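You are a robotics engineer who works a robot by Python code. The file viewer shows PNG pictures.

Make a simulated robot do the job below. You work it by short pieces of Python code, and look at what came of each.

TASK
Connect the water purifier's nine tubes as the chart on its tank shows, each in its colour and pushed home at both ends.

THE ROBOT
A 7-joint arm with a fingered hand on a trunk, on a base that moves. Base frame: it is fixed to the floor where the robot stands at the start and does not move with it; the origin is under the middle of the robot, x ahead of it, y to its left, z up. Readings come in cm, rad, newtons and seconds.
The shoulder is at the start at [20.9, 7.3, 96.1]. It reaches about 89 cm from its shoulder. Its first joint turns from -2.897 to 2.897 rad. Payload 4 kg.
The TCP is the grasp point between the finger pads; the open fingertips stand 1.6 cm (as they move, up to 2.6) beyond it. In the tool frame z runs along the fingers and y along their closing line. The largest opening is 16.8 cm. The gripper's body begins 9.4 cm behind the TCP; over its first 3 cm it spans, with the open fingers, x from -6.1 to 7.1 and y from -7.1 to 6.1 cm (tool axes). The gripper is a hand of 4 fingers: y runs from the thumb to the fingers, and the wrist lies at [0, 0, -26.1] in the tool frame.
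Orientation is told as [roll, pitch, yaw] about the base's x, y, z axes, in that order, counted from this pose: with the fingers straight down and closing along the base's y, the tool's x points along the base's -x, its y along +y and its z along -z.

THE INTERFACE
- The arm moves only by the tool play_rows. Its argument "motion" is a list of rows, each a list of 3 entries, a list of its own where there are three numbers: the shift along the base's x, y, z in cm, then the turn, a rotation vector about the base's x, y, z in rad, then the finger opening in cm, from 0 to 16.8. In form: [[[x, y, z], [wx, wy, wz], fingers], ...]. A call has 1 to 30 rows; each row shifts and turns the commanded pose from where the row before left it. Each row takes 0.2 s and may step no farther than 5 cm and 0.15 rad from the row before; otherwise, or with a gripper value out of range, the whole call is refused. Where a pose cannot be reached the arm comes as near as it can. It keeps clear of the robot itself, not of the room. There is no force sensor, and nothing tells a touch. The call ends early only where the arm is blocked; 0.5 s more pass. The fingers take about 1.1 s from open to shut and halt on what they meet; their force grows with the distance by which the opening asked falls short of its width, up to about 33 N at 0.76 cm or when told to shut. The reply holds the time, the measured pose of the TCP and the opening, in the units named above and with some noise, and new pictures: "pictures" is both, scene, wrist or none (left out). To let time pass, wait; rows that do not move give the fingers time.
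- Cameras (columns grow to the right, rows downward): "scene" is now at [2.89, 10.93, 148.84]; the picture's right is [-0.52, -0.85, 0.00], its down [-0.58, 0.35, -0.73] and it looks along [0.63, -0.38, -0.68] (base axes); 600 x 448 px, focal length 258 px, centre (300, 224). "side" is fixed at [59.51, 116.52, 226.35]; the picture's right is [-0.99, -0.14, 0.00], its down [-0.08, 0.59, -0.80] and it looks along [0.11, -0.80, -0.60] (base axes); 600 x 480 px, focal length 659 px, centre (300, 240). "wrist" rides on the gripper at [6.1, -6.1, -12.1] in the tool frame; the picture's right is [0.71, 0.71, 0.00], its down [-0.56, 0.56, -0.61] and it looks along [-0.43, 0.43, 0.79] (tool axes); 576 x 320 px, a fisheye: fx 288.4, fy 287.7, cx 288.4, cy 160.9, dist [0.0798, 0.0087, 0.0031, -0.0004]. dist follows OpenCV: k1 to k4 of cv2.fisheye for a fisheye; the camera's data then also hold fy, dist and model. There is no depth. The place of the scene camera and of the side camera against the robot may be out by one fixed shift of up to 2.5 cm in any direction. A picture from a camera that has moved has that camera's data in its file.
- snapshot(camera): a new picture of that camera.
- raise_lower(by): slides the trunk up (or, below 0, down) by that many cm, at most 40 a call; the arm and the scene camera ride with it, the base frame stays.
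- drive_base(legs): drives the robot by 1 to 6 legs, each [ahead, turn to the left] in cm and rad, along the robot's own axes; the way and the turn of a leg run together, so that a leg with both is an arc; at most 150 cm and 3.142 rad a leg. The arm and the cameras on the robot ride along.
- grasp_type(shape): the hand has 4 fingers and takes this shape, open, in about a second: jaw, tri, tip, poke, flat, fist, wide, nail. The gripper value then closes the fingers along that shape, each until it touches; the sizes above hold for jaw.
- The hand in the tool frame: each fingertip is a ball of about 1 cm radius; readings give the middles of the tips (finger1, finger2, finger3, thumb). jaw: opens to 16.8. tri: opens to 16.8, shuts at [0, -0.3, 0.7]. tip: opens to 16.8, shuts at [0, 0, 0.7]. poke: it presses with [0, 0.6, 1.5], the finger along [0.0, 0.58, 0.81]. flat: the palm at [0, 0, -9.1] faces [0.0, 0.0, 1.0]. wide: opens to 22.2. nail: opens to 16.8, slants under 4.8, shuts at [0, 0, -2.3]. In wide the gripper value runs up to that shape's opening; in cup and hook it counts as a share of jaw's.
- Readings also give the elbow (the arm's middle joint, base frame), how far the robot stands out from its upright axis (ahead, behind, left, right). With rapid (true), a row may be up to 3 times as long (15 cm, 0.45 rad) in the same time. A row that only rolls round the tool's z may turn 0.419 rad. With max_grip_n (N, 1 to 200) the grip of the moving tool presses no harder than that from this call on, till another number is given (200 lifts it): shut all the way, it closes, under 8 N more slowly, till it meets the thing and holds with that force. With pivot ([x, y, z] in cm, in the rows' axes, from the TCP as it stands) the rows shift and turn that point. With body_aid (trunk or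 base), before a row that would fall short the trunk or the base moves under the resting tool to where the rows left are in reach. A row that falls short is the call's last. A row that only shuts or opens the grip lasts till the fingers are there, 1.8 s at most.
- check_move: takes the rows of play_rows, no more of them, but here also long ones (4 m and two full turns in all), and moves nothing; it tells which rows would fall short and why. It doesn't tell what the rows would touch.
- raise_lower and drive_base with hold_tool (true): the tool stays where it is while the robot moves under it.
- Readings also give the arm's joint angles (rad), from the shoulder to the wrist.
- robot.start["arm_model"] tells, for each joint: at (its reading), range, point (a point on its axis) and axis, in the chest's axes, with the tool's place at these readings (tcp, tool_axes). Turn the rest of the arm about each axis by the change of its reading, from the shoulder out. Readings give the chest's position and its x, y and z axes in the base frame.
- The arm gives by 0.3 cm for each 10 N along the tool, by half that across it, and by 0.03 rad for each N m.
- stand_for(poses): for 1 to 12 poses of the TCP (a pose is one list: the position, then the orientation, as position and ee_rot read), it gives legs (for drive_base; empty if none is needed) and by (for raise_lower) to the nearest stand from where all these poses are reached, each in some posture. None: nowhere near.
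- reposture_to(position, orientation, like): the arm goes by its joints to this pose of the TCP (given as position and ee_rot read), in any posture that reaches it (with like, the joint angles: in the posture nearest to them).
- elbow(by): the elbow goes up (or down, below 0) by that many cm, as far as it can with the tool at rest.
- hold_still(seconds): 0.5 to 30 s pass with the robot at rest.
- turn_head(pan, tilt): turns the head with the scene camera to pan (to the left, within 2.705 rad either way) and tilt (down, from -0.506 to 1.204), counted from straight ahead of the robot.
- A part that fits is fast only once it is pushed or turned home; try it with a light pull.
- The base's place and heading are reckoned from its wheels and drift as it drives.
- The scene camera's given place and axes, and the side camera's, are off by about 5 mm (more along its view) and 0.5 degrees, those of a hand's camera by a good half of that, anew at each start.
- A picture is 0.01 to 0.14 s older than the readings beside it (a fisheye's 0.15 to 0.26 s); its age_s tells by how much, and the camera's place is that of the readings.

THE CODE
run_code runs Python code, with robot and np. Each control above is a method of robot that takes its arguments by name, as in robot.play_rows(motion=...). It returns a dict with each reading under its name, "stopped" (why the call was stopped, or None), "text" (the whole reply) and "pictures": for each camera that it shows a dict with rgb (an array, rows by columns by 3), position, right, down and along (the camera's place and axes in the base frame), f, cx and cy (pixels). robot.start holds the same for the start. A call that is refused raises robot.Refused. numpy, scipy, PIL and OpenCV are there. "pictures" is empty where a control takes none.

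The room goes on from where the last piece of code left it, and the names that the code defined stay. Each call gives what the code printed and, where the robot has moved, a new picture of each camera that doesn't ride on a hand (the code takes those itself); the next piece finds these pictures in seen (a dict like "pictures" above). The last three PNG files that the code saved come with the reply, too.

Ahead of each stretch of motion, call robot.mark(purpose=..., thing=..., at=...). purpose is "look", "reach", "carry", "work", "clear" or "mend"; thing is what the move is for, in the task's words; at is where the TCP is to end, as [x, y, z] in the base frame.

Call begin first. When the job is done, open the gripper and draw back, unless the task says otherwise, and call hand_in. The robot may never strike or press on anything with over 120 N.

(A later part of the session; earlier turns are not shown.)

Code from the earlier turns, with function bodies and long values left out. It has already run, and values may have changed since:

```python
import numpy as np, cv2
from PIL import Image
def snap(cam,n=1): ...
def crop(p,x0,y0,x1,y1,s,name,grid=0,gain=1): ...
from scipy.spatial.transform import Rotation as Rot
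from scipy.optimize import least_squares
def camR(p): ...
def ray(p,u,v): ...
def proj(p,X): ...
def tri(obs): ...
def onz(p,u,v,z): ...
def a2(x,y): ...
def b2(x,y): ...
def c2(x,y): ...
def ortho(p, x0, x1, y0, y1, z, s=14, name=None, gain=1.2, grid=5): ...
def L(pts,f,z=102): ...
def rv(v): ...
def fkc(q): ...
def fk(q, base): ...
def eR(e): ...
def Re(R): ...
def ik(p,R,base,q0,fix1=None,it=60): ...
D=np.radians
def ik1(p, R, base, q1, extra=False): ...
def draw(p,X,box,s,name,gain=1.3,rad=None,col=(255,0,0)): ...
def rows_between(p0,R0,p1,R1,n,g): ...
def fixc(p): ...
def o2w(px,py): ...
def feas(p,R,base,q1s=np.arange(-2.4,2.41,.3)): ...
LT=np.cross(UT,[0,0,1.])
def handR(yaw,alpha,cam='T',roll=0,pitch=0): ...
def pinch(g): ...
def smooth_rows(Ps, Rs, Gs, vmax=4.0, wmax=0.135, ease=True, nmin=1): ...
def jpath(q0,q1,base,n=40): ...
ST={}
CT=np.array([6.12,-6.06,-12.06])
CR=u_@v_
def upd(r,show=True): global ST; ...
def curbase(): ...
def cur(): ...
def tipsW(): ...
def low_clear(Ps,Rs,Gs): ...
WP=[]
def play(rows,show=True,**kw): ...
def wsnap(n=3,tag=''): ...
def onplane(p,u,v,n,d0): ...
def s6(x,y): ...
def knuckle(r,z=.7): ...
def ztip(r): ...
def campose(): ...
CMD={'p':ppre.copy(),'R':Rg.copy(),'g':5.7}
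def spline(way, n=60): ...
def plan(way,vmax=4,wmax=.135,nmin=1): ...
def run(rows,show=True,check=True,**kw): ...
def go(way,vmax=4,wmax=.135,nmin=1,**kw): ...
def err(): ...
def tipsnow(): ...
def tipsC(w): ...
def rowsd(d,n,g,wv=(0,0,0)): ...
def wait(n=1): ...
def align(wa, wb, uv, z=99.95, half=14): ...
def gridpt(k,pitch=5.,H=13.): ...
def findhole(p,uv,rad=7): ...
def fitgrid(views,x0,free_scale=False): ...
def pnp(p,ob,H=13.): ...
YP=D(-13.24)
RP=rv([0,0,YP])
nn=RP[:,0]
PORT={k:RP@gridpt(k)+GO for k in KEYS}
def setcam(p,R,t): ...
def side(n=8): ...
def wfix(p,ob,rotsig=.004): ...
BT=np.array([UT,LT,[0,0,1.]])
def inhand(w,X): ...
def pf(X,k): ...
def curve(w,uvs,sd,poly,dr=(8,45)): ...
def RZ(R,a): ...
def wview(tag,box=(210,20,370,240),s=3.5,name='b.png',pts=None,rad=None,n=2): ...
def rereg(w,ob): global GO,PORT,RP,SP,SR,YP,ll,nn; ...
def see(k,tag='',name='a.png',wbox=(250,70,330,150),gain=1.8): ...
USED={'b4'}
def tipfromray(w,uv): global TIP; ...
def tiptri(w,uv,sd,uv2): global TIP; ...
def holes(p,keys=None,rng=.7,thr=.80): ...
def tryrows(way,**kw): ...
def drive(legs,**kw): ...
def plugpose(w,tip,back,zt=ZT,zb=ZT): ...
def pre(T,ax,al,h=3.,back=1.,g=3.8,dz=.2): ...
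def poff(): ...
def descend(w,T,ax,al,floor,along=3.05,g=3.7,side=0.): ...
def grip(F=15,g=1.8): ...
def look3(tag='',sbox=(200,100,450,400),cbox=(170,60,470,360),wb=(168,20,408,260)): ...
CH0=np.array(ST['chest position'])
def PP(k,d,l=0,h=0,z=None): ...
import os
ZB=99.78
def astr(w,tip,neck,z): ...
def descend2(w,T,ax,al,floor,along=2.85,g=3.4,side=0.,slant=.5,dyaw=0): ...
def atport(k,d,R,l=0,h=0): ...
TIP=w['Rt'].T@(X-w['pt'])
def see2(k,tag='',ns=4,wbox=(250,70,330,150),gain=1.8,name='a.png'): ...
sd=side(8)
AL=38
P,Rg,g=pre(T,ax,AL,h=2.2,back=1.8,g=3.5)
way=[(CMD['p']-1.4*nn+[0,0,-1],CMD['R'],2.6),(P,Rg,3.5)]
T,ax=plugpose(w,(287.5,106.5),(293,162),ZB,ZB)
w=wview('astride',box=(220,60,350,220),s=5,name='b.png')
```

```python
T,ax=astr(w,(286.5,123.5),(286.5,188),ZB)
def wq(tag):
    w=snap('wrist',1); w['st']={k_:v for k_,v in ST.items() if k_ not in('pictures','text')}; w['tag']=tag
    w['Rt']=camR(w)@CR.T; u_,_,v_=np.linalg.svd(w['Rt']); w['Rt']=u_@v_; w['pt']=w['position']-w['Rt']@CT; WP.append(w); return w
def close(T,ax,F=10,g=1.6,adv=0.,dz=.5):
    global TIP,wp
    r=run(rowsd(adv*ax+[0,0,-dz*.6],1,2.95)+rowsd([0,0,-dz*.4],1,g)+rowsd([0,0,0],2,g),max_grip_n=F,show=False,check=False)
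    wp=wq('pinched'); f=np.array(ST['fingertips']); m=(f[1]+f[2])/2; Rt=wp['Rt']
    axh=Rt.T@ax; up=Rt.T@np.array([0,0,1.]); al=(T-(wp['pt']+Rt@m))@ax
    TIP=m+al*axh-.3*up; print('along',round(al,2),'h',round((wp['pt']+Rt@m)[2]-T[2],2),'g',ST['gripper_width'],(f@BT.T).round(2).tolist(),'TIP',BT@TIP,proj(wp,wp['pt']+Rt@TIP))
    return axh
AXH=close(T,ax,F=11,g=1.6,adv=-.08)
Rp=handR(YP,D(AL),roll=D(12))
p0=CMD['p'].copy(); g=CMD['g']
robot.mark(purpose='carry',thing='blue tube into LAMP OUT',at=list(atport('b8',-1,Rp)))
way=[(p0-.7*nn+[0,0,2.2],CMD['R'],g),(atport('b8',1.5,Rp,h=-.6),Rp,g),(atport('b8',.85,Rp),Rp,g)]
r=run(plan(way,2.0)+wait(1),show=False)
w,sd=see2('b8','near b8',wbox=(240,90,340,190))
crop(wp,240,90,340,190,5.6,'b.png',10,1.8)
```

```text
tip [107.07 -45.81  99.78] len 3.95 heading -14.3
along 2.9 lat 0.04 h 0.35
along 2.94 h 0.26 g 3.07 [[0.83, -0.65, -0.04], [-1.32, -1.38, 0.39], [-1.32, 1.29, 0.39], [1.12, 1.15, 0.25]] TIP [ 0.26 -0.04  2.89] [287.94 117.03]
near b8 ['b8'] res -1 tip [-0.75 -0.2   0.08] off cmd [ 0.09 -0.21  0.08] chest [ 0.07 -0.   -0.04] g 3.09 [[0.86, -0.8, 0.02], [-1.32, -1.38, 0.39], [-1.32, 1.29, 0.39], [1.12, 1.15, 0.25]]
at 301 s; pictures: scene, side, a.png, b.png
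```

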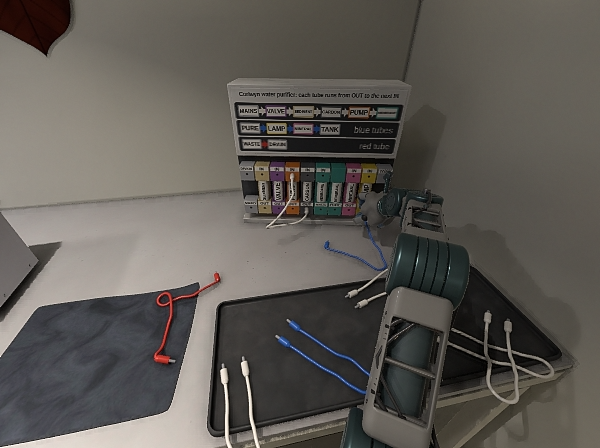

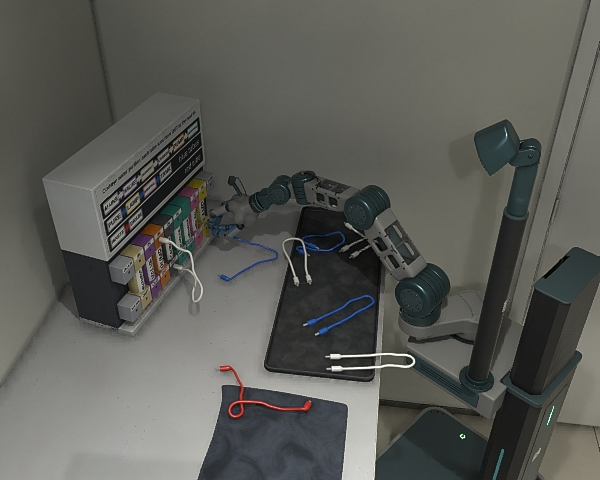

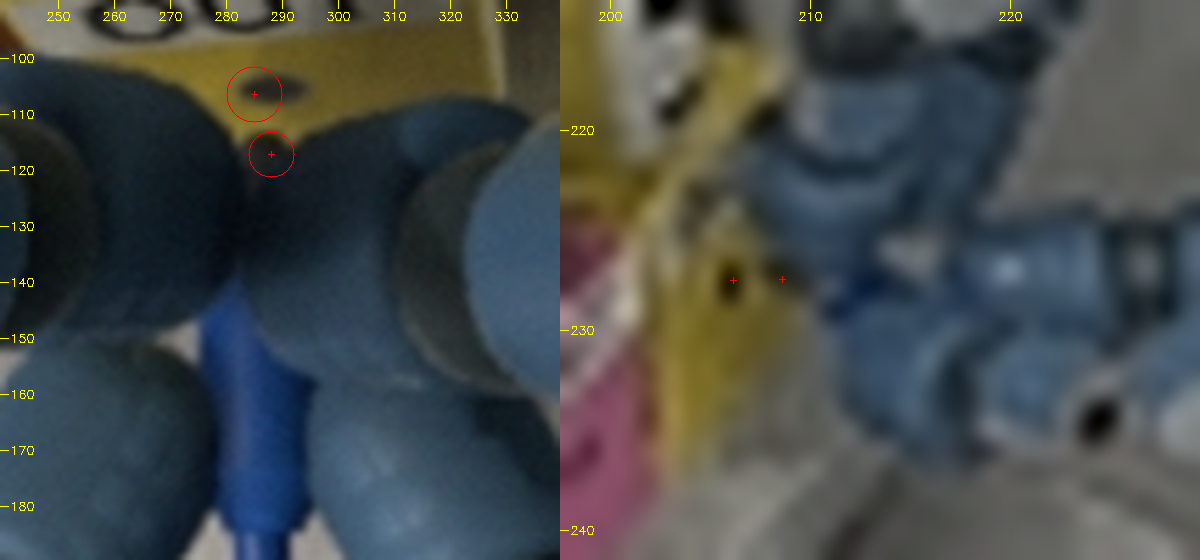

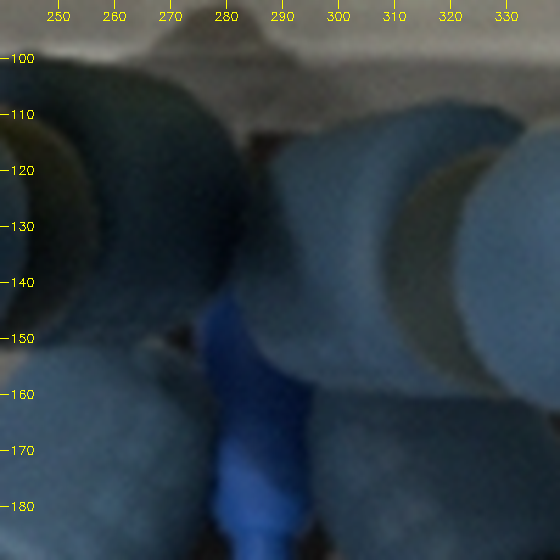

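```python
def rel(k,w,hw,tw,sd=None,hs=None,ts=None,e0=None,sig0=.15):
    P=PORT[k]
    def f(e):
        X=P+RP@e; r=list((proj(w,X)-proj(w,P)-(np.array(tw)-hw))/.7)
        if sd is not None: r+=list((proj(sd,X)-proj(sd,P)-(np.array(ts)-hs))/.4)
        if e0 is not None: r+=[(e[2]-e0[2])/sig0]
        return r
    s=least_squares(f,np.array([-.7,0,0.])); print('rel',s.x.round(2),np.round(s.fun,1)); return s.x
e=rel('b8',w,(288.3,105.6),(287.5,117.3),sd,(206.0,227.8),(208.4,227.3),e0=[0,0,.04])
robot.mark(purpose='work',thing='push blue plug home in LAMP OUT',at=list(atport('b8',-1.05,Rp)))
d1=RP@np.array([.25,-e[1],-e[2]]); d2=nn*(-e[0]-.25+.55)
r=run(rowsd(d1,1,g)+rowsd(d2,3,g)+wait(1),show=False,check=False)
w,sd=see2('b8','in b8',wbox=(240,90,340,190))
```

```text
rel [-0.85 -0.01  0.22] [ 0.2 -0.1  0.1  1.2  1.2]
in b8 [] res -1 tip [ 0.51 -0.2  -0.22] off cmd [-0.04 -0.21  0.01] chest [ 0.02 -0.08  0.08] g 3.09 [[0.86, -0.8, 0.02], [-1.32, -1.38, 0.39], [-1.32, 1.29, 0.39], [1.12, 1.15, 0.25]]
at 304 s; pictures: scene, side, a.png
```

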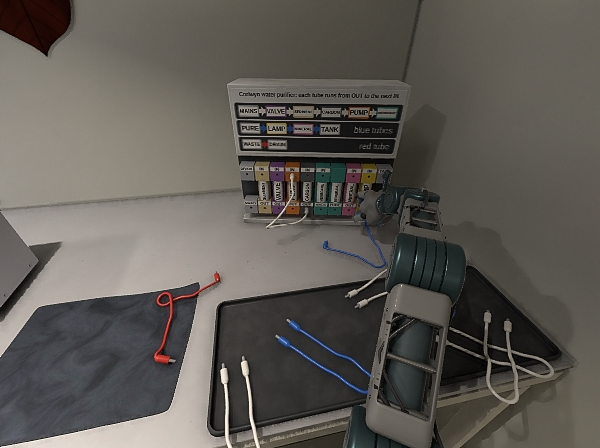

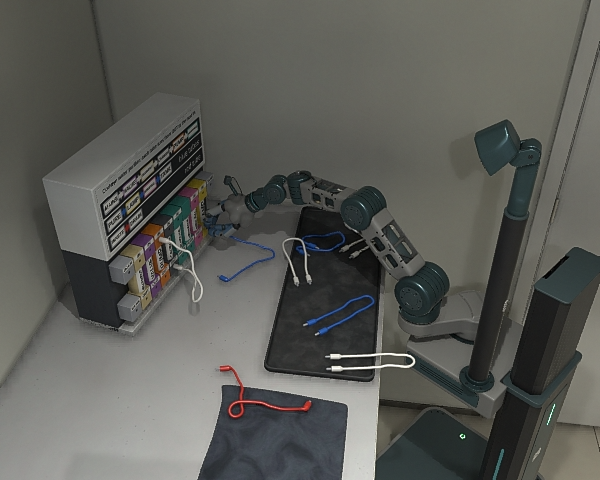

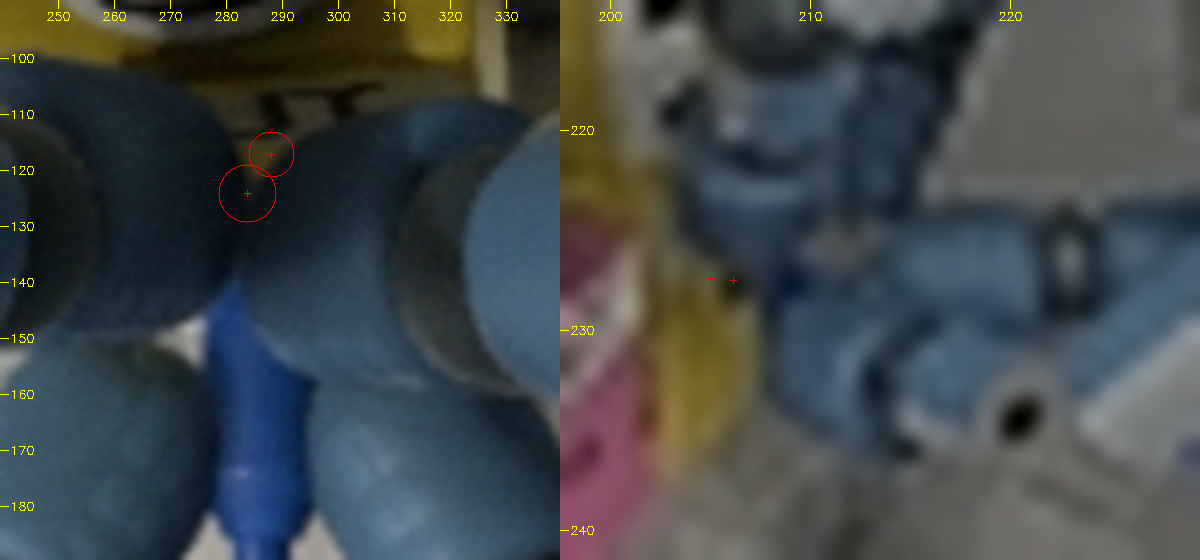

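```python
def pushpull(k,push=1.05,pull=.9,F=20,tag=''):
    g=CMD['g']; ims=[]
    def rec(t):
        w=wq(t+' '+k); X=w['pt']+w['Rt']@TIP; print(t,'tip',pf(X,k).round(2),'off',(RP.T@(w['pt']-CMD['p'])).round(2),'chest',(RP.T@(np.array(ST['chest position'])-CH0)).round(2),'g',ST['gripper_width'],(np.array(ST['fingertips'])@BT.T).round(2).tolist())
        crop(w,240,80,340,210,4.2,'_t.png',10,2.); im=np.array(Image.open('_t.png')); cv2.putText(im,t,(100,530),0,.7,(255,255,255),2); ims.append(im)
    run(rowsd(nn*push,3,g)+wait(1),show=False,check=False,max_grip_n=F); rec('push')
    run(rowsd(-nn*pull,2,g)+wait(1),show=False,check=False); rec('pull')
    Image.fromarray(np.hstack(ims)).save('b.png'); os.remove('_t.png')
pushpull('b8')
```

```text
push tip [ 0.88 -0.13 -0.24] off [-0.71 -0.15 -0.  ] chest [-0.12 -0.04 -0.02] g 2.98 [[0.42, -0.5, -0.17], [-1.24, -1.33, 0.28], [-1.32, 1.28, 0.29], [0.85, 0.83, 0.0]]
pull tip [ 0.84 -0.15 -0.2 ] off [ 0.13 -0.16  0.02] chest [ 0.05 -0.05 -0.12] g 2.94 [[0.42, -0.5, -0.17], [-1.26, -1.37, 0.42], [-1.32, 1.28, 0.29], [0.93, 0.97, 0.0]]
at 308 s; pictures: scene, side, b.png
```

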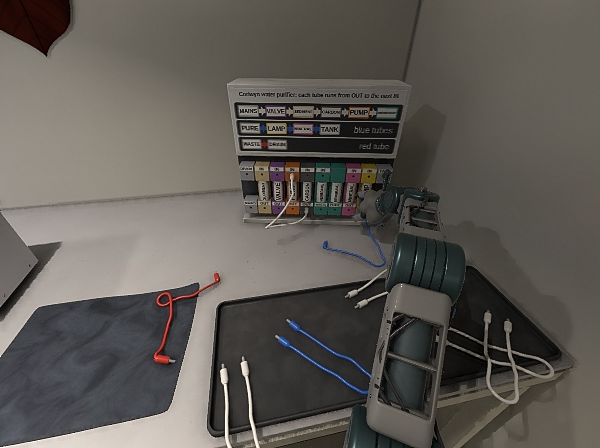

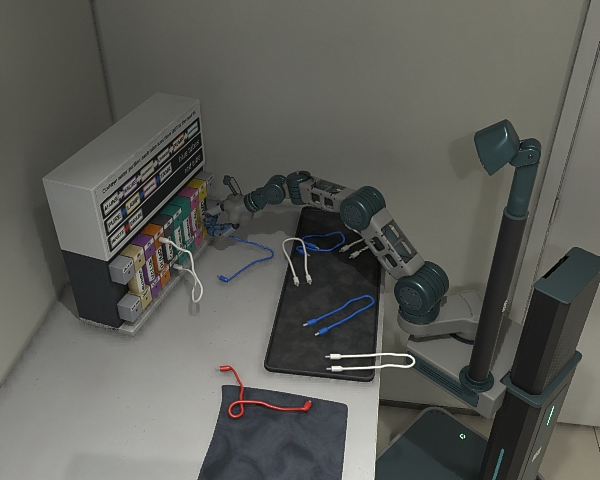

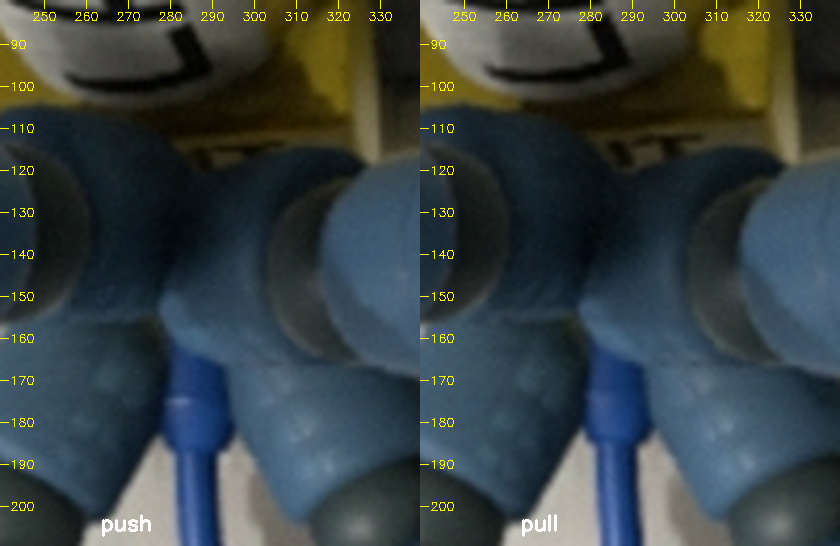

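```python
def rec(t,k):
    w=wq(t+' '+k); X=w['pt']+w['Rt']@TIP; print(t,'tip',pf(X,k).round(2),'off',(RP.T@(w['pt']-CMD['p'])).round(2),'chest',(RP.T@(np.array(ST['chest position'])-CH0)).round(2),'g',ST['gripper_width'],(np.array(ST['fingertips'])@BT.T).round(2).tolist()); return w
def strip(ws,box=(240,80,340,210),s=4.2,name='b.png',gain=2.):
    ims=[]
    for p in ws:
        crop(p,*box,s,'_t.png',10,gain); im=np.array(Image.open('_t.png')); cv2.putText(im,p['tag'],(60,im.shape[0]-15),0,.7,(255,255,255),2); ims.append(im)
    Image.fromarray(np.hstack(ims)).save(name); os.remove('_t.png')
run(rowsd(-nn*.4,1,CMD['g'])+wait(1),show=False,check=False); w=rec('pull2','b8'); strip(WP[-3:])
```

```text
pull2 tip [ 0.71 -0.13 -0.18] off [ 0.4  -0.14  0.02] chest [ 0.19 -0.25 -0.03] g 2.9 [[0.42, -0.5, -0.17], [-1.26, -1.37, 0.42], [-1.32, 1.29, 0.38], [0.93, 0.97, 0.0]]
at 311 s; pictures: scene, side, b.png
```

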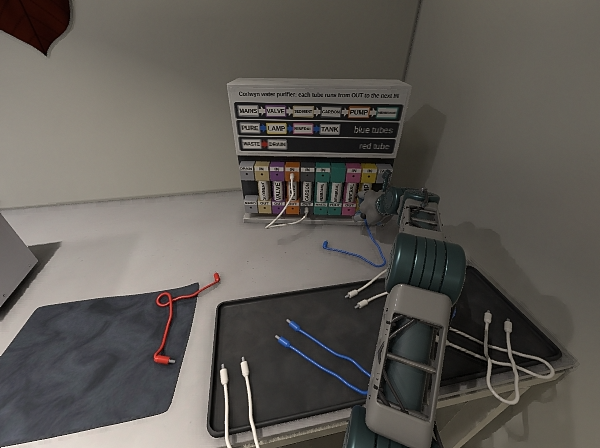

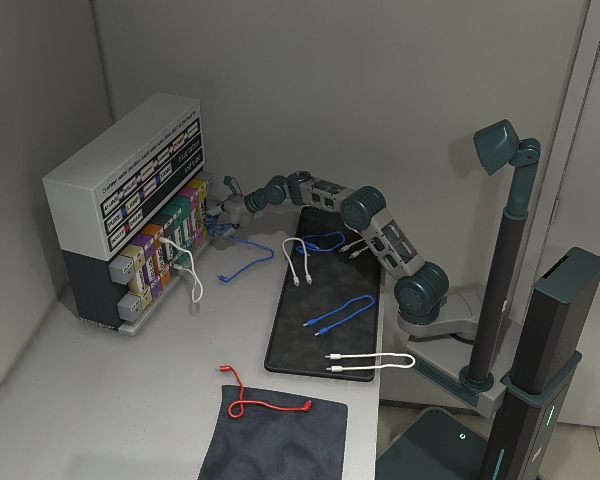

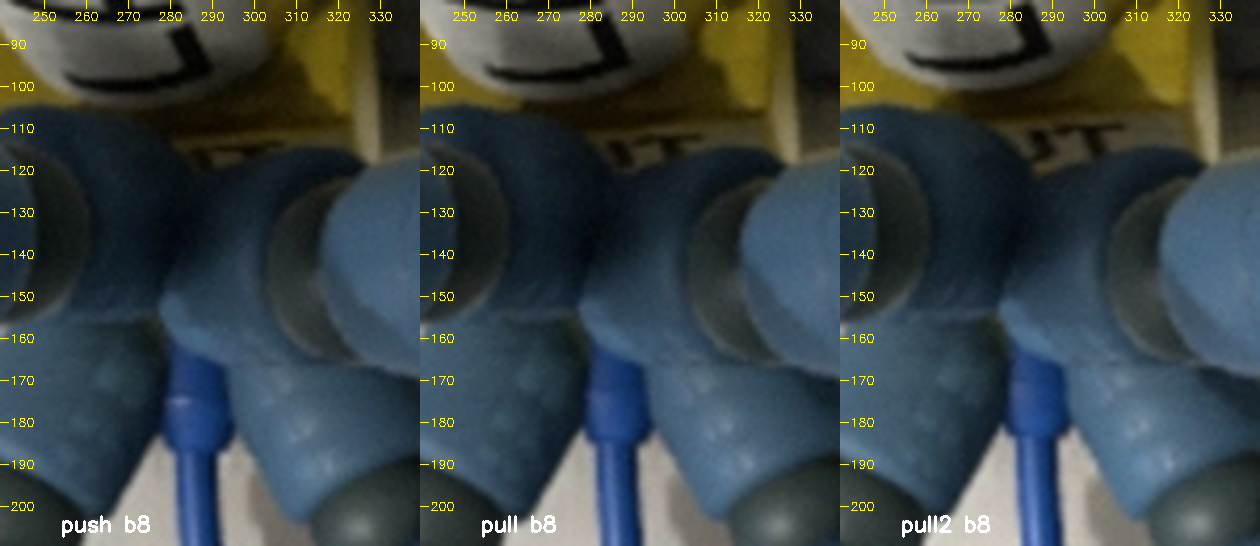

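```python
USED.add('b8')
sd=side(6); ortho(sd,88,110,-42,-18,ZB,36,'a.png',grid=2)
```

```text
at 313 s; pictures: a.png
```

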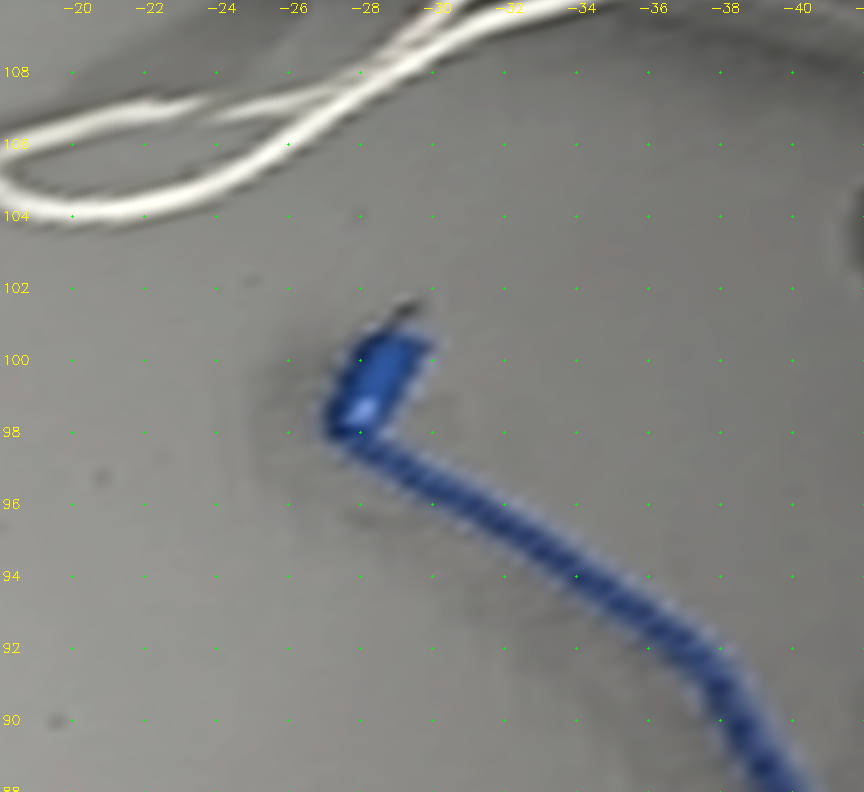

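```python
wa=[p for p in WP if p['tag']=='astride'][-1]
def infinger(w,uv,side):
    o,d=ray(w,*uv); o=BT@(w['Rt'].T@(o-w['pt'])); d=BT@(w['Rt'].T@d); n=np.array([1,side,0.]); X=o-d*(o@n)/(d@n); return X
for uv in ((255,168),(238,202),(222,225),(196,250)):
    X=infinger(wa,uv,1); print(uv,X.round(2),[ (a,round((X[0]+1.82)*np.cos(D(a))-(X[2]-.6)*np.sin(D(a)),2),round((X[0]+1.82)*np.sin(D(a))+(X[2]-.6)*np.cos(D(a)),2)) for a in (38,45,52)])
T=np.array([101.5,-29.7,ZB]); ax=np.array([np.cos(D(-30)),np.sin(D(-30)),0])
for al in (38,45,50):
    for k in ('t7',):
        for ro in (0,20):
            R_=handR(YP,D(al),roll=D(ro)); f=feas(atport(k,-1.6,R_),R_,curbase()); print(al,k,ro,[(float(a),float(b)) for a,b,c in f[:4]], f[0][2].round(2) if f else None)
crop(wa,150,60,420,320,3.4,'a.png',20,1.6)
```

```text
(255, 168) [-1.85  1.85  0.71] [(38, np.float64(-0.09), np.float64(0.07)), (45, np.float64(-0.1), np.float64(0.06)), (52, np.float64(-0.11), np.float64(0.04))]
(238, 202) [-2.67  2.67 -1.21] [(38, np.float64(0.44), np.float64(-1.96)), (45, np.float64(0.68), np.float64(-1.89)), (52, np.float64(0.9), np.float64(-1.79))]
(222, 225) [-3.55  3.55 -2.14] [(38, np.float64(0.33), np.float64(-3.22)), (45, np.float64(0.72), np.float64(-3.16)), (52, np.float64(1.1), np.float64(-3.05))]
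(196, 250) [-5.32  5.32 -2.65] [(38, np.float64(-0.75), np.float64(-4.72)), (45, np.float64(-0.17), np.float64(-4.77)), (52, np.float64(0.41), np.float64(-4.76))]
38 t7 0 [(0.57, -0.6), (0.53, -0.3), (0.36, -0.9)] [-0.6   0.14  0.59  0.87  0.06  0.77  2.35]
38 t7 20 [(0.63, -0.3), (0.56, -0.6), (0.48, -0.0)] [-0.3  -0.08  0.57  0.93 -0.3   0.68  2.81]
45 t7 0 [] None
45 t7 20 [] None
50 t7 0 [] None
50 t7 20 [] None
at 313 s; pictures: a.png
```

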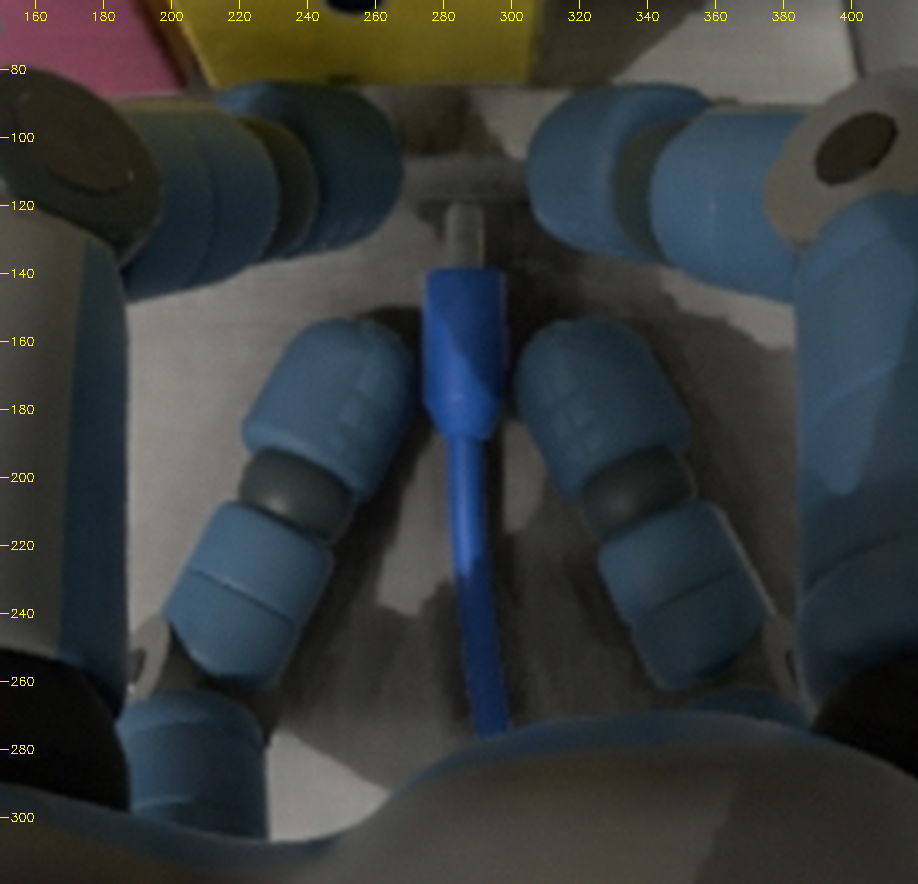

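```python
def hv(deg): return np.array([np.cos(D(deg)),np.sin(D(deg)),0])
def release(up=.3):
    return rowsd(-.5*nn,1,3.4)+rowsd(-.8*nn+[0,0,up],1,3.6)
def tipat(X,R,g,sidev):  # TCP so that the lower fingertip (side +1 left, -1 right) is at X
    r=g/2+.9; return X-R@(pinch(g)+sidev*r/2**.5*LT)
AL=38; N=np.array([98.0,-27.75,ZB]); h0,h1=-30,12; Rn=handR(D(h1),D(AL)); zt=100.22
def rt(h,a,c): X=N+a*hv(h)-c*hv(h+90); X[2]=zt; return X
B=tipat(rt(h0,2.7,2.15),Rn,5.6,-1)
robot.mark(purpose='clear',thing='blue plug in LAMP OUT',at=list(CMD['p']-5*nn+[0,0,3]))
run(release(),show=False,check=False,max_grip_n=15)
robot.mark(purpose='reach',thing='second plug of the blue tube',at=list(B))
way=[(CMD['p']-2.5*nn+[0,0,2.5],handR(D(-10),D(AL),roll=D(8)),4.2),(B+[0,-3,6.5],handR(D(8),D(AL)),5.4),(B+[0,0,2.2],Rn,5.6),(B,Rn,5.6)]
print(tryrows(way,vmax=3))
r=go(way,vmax=2.8); run(wait(1),show=False)
w=wview('beside',box=(200,60,380,260),s=4,name='b.png'); print(tipsC(w))
sd=side(4); crop(sd,150,190,310,320,6,'a.png',10,1.2)
```

```text
(9, 'every row is in reach')
t 316.7 p [99.64, -28.19, 102.8] e [-0.73, 0.595, 2.334] g 5.59 q [-1.3, 1.171, 0.597, 1.513, -0.56, 0.225, 1.995] chest [22.05, -21.35, 110.31]  
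[[102.37 -30.39 104.39]
 [ 99.22 -31.1  100.29]
 [ 98.06 -25.97 100.14]
 [101.25 -25.33 104.33]]
at 317 s; pictures: scene, side, b.png, a.png
```

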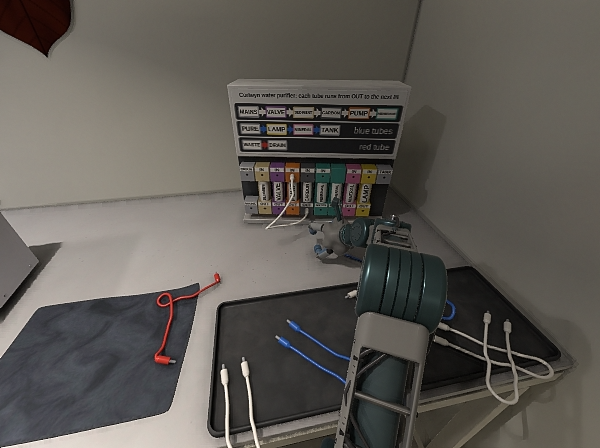

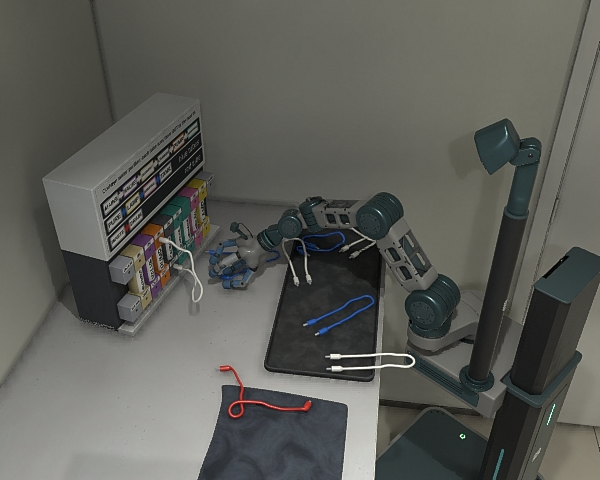

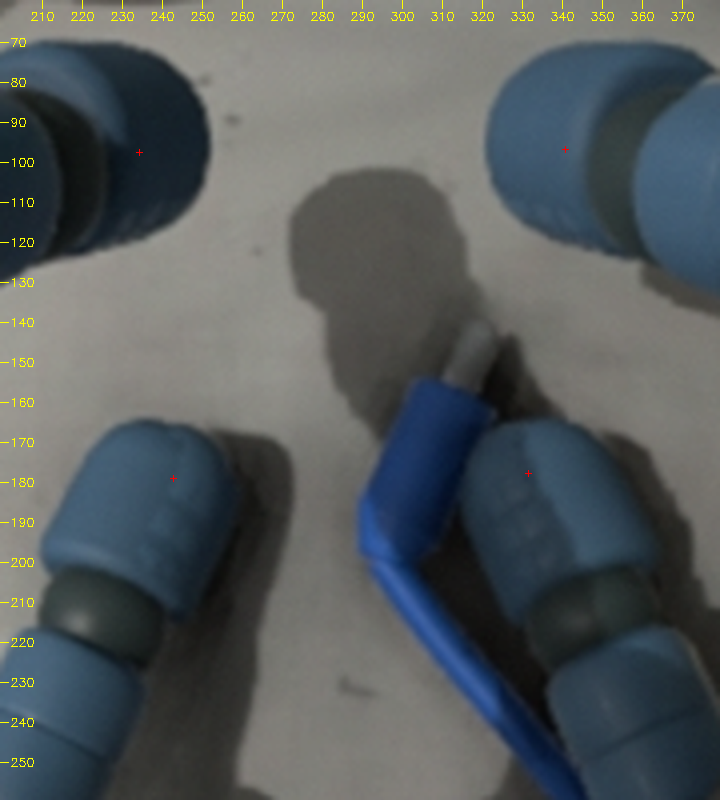

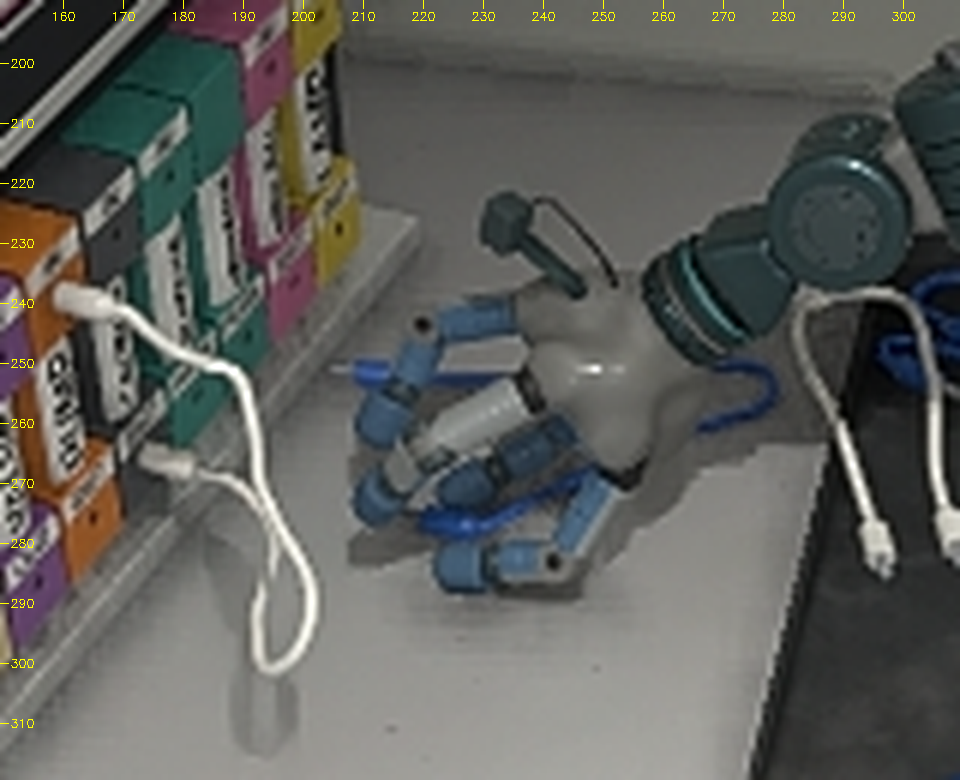

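```python
names=[(i,p['tag']) for i,p in enumerate(WP)]; print(names[8:46]); print(names[-10:])
def knuckle(w,uv,side,off=1.0):
    o,d=ray(w,*uv); o=BT@(w['Rt'].T@(o-w['pt'])); d=BT@(w['Rt'].T@d); n=np.array([1,-side,0.])/2**.5; X=o+d*(off-o@n)/(d@n); return X-off*n
wpu=[p for p in WP if p['tag']=='push b8'][-1]
for t in ('near b8','in b8','push b8','pull b8','pull2 b8'):
    p=[p for p in WP if p['tag']==t][-1]; print(t,RP.T@Rot.from_matrix(p['Rt']@Rp.T).as_rotvec()*57.3, pf(p['pt']+p['Rt']@TIP,'b8'))
crop(wpu,100,20,480,260,3.4,'a.png',20,1.8)
strip([p for p in WP if p['tag'] in('home t3','pull t3')]+[WP[41]],name='b.png')
crop(WP[44],100,20,480,260,3.4,'c.png',20,1.5)
```

```text
[(8, 'w4a shut'), (9, 'w4a lifted'), (10, 'after drive'), (11, 'wayA'), (12, 'pre b4'), (13, 'near b4'), (14, 'in 1.3'), (15, 'home'), (16, 'pull'), (17, 'retreat'), (18, 'vert'), (19, 'turned'), (20, 'turned'), (21, 'laid'), (22, 'laid'), (23, 'over tube'), (24, 'astride'), (25, 'shut'), (26, 'lift'), (27, 'lift'), (28, 'laid2'), (29, 'loose'), (30, 'slide'), (31, 'dangle'), (32, 'laid3'), (33, 'loose3'), (34, 'astride'), (35, 'astride'), (36, 'pinched'), (37, 'lifted'), (38, 'after drive2'), (39, 'pre t3'), (40, 'near t3'), (41, 'in t3'), (42, 'home t3'), (43, 'pull t3'), (44, 'done1'), (45, 'over red')]
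[(77, 'after drop'), (78, 'over'), (79, 'astride'), (80, 'pinched'), (81, 'near b8'), (82, 'in b8'), (83, 'push b8'), (84, 'pull b8'), (85, 'pull2 b8'), (86, 'beside')]
near b8 [ 0.06 -0.04  0.02] [-0.75 -0.2   0.08]
in b8 [0.03 0.21 0.02] [ 0.51 -0.2  -0.22]
push b8 [0.03 0.5  0.08] [ 0.88 -0.13 -0.24]
pull b8 [-0.02 -0.1  -0.05] [ 0.84 -0.15 -0.2 ]
pull2 b8 [-0.07 -0.45 -0.12] [ 0.71 -0.13 -0.18]
at 317 s; pictures: a.png, b.png, c.png
```

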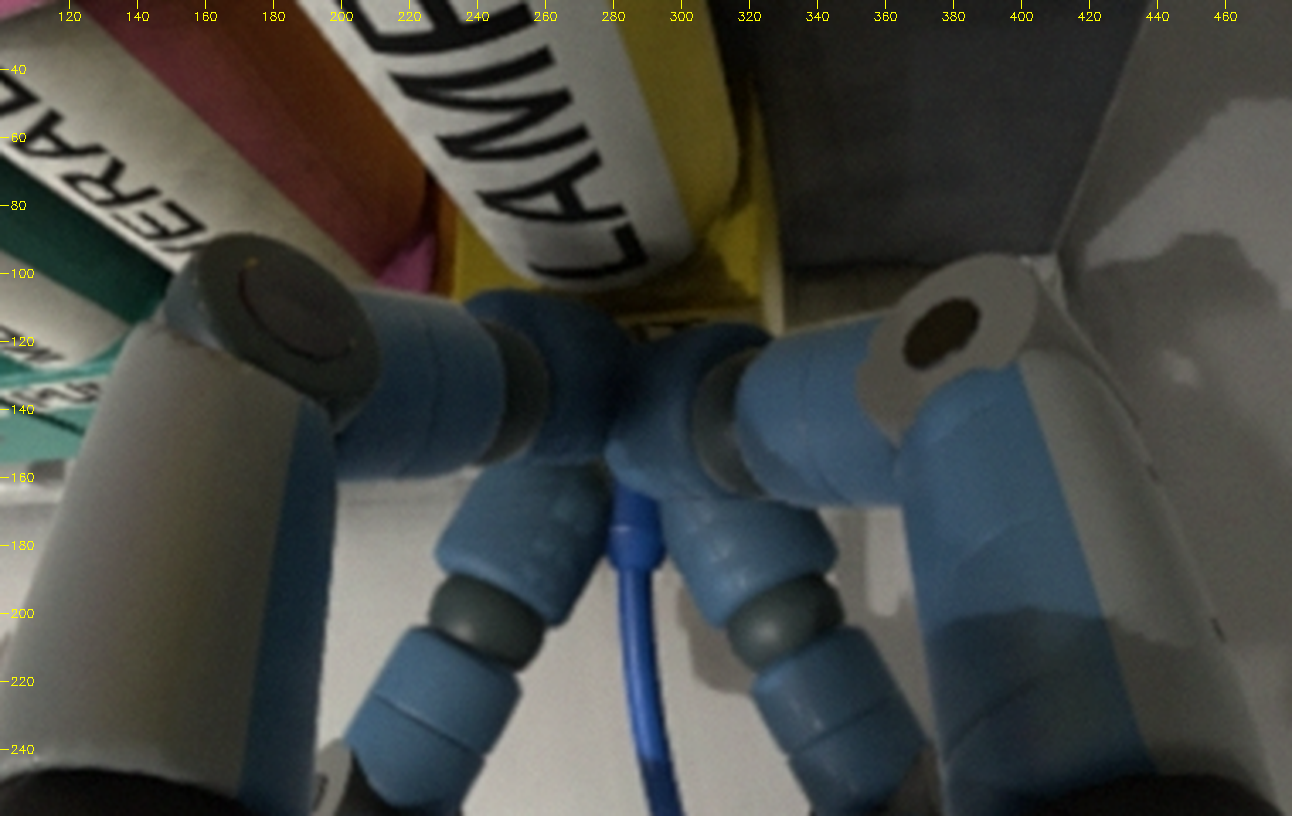

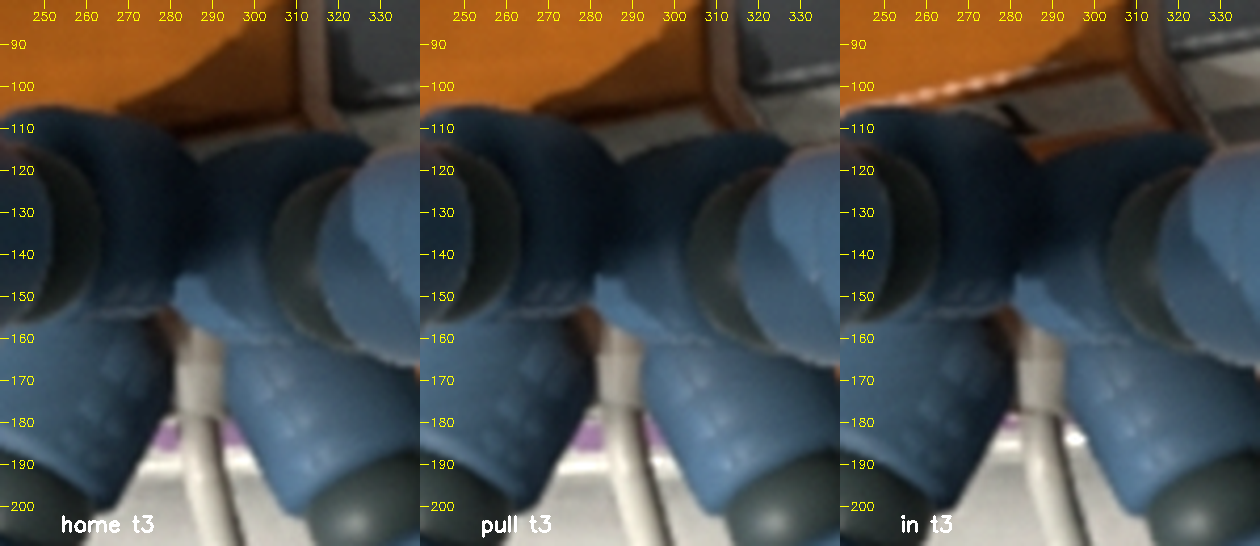

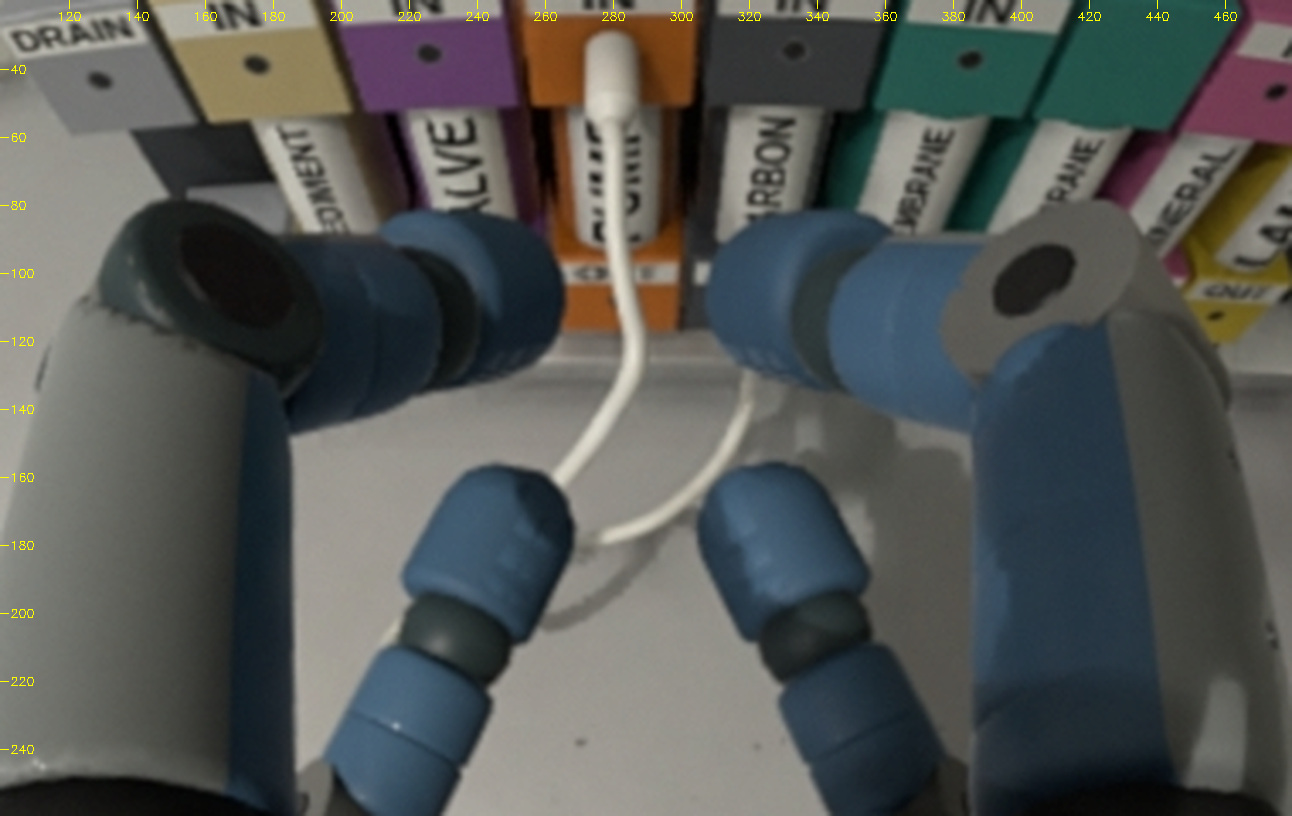

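```python
USED.discard('b8')
T2,ax2=plugpose(w,(319.5,144),(294,199),ZB,ZB); N=T2-3.95*ax2; Q=onz(w,343,260,99.45); print(N,np.degrees(np.arctan2(*(N-Q)[1::-1])))
ortho(sd,95,112,-50,-30,ZB,40,'a.png',grid=2)
print(tipsC(w)[1], (tipsC(w)[1]-N)@ax2,(tipsC(w)[1]-N)@np.array([-ax2[1],ax2[0],0]))
```

```text
tip [101.3  -30.03  99.78] len 3.8 heading -13.0
[ 97.45 -29.14  99.78] 52.18917825823366
[ 99.22 -31.1  100.29] 2.171313233344635 -1.5094498924163573
at 317 s; pictures: a.png
```

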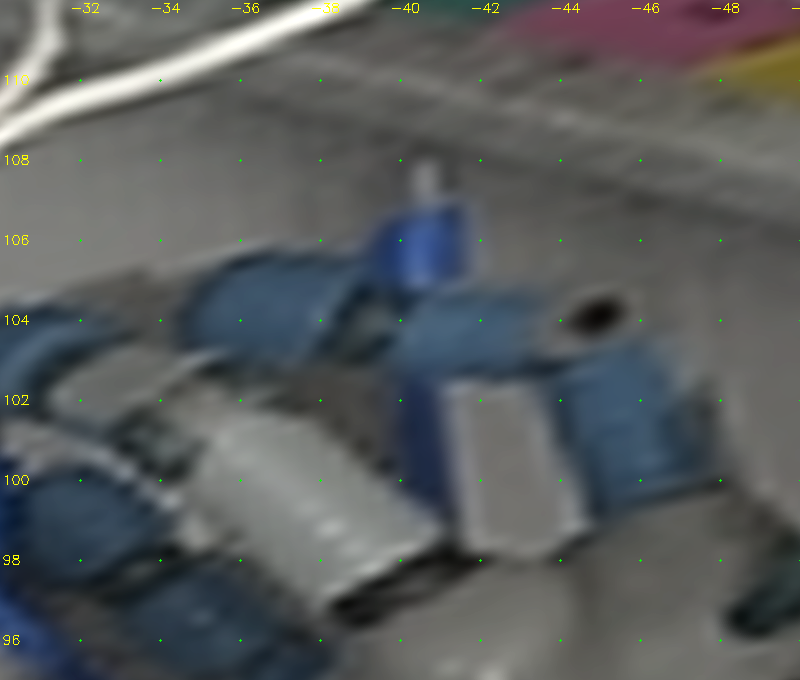

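```python
AL=35
T=np.array([107.8,-40.7,ZB]); ax=hv(-3)
P,Rg,g=pre(T,ax,AL,h=2.2,back=1.8,g=3.5)
robot.mark(purpose='work',thing='straighten the second plug of the blue tube',at=list(tipat(rt(17,2.8,1.55),Rn,5.6,-1)))
off=w['pt']-CMD['p']; off[2]=0
way=[(tipat(rt(0,2.65,1.55),Rn,5.6,-1)-off*.5,Rn,5.6),(tipat(rt(17,2.8,1.55),Rn,5.6,-1)-off*.5,Rn,5.6)]
r=go(way,vmax=.7,show=False)
w1=wq('nudged')
robot.mark(purpose='mend',thing='blue tube: take up its first plug again',at=list(P))
way=[(CMD['p']+[0,-.3,2.2],Rn,5.2),((CMD['p']+P)/2+[-1,0,2.4],handR(D(4),D(36)),4.2),(P,Rg,3.5)]
r=go(way,vmax=2.6); run(wait(1),show=False)
w=wview('over',box=(220,40,350,220),s=5,name='b.png',pts=[T])
sd=side(4); ortho(sd,82,112,-50,-20,ZB,28,'a.png',grid=2)
```

```text
t 320.6 p [103.32, -40.77, 103.73] e [-0.786, 0.616, 2.042] g 3.65 q [-1.168, 1.103, 0.719, 1.306, -0.431, 0.211, 2.129] chest [22.05, -21.41, 110.48]
at 321 s; pictures: scene, side, b.png, a.png
```

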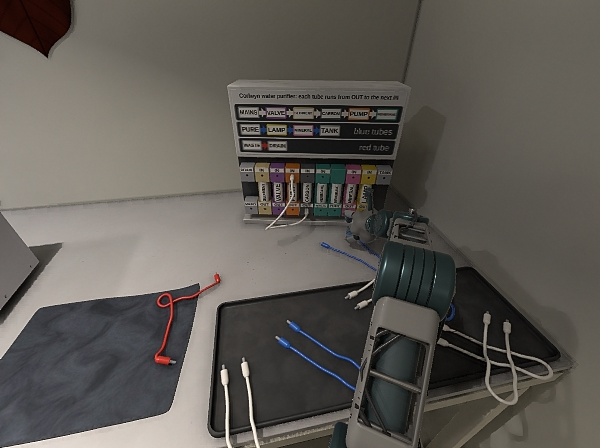

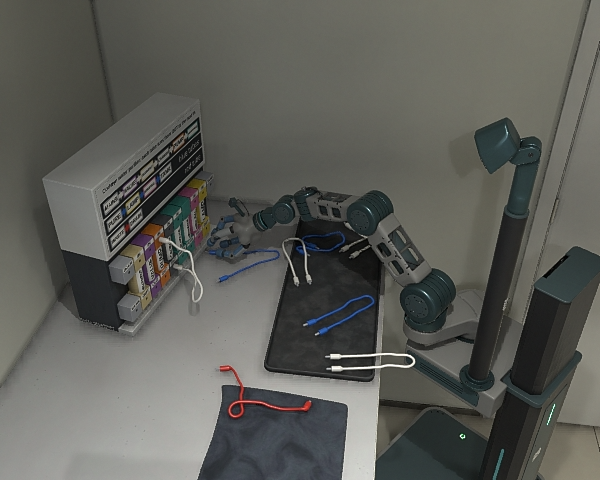

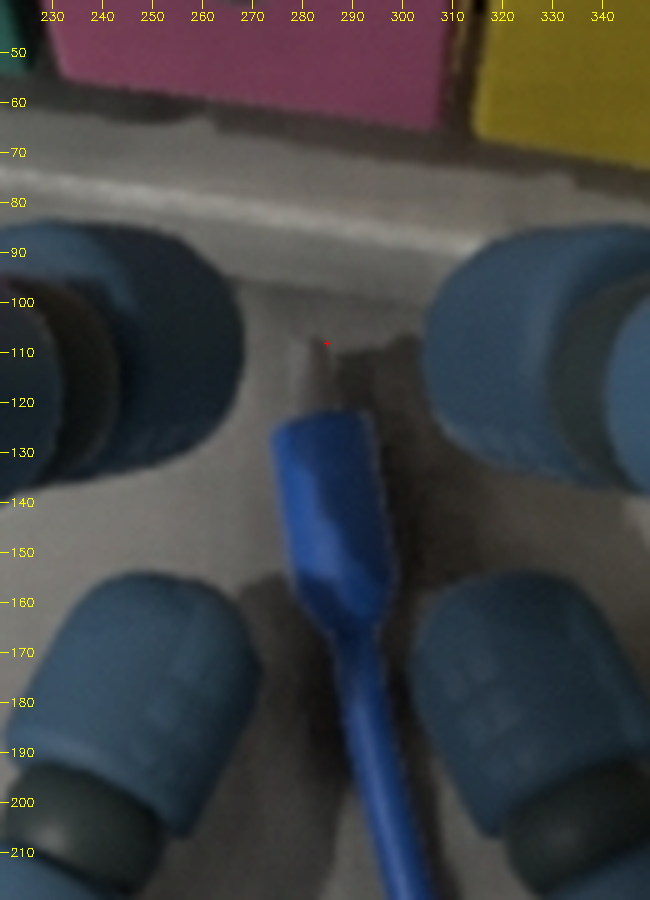

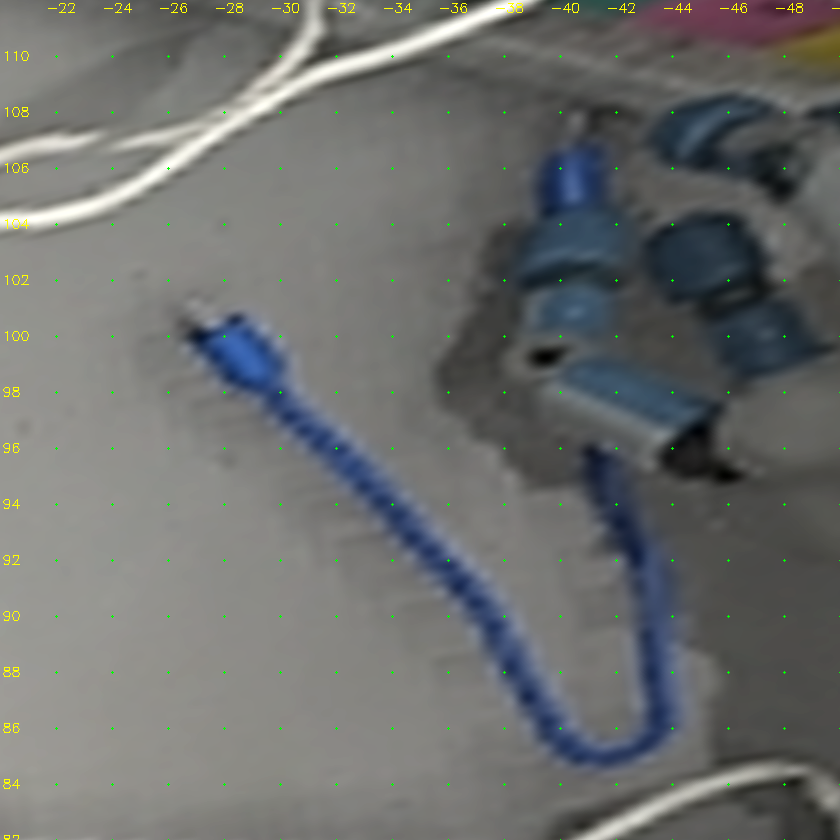

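```python
T,ax=plugpose(w,(281.5,110),(291,166),ZB,ZB)
r=descend2(w,T,ax,AL,99.05,along=3.25,g=3.4,slant=.5)
run(wait(1),show=False)
w=wview('astride',box=(220,60,350,220),s=5,name='b.png'); print(tipsC(w),np.array(ST['fingertips'])@BT.T)
```

```text
tip [107.67 -40.45  99.78] len 4.12 heading 6.0
[[106.51 -42.54 103.39]
 [104.3  -42.54 100.35]
 [104.1  -39.06 100.26]
 [106.11 -38.77 103.2 ]] [[ 2.   -1.93  0.56]
 [-1.75 -1.7   0.5 ]
 [-1.73  1.77  0.67]
 [ 1.85  1.86  0.65]]
at 324 s; pictures: scene, side, b.png
```

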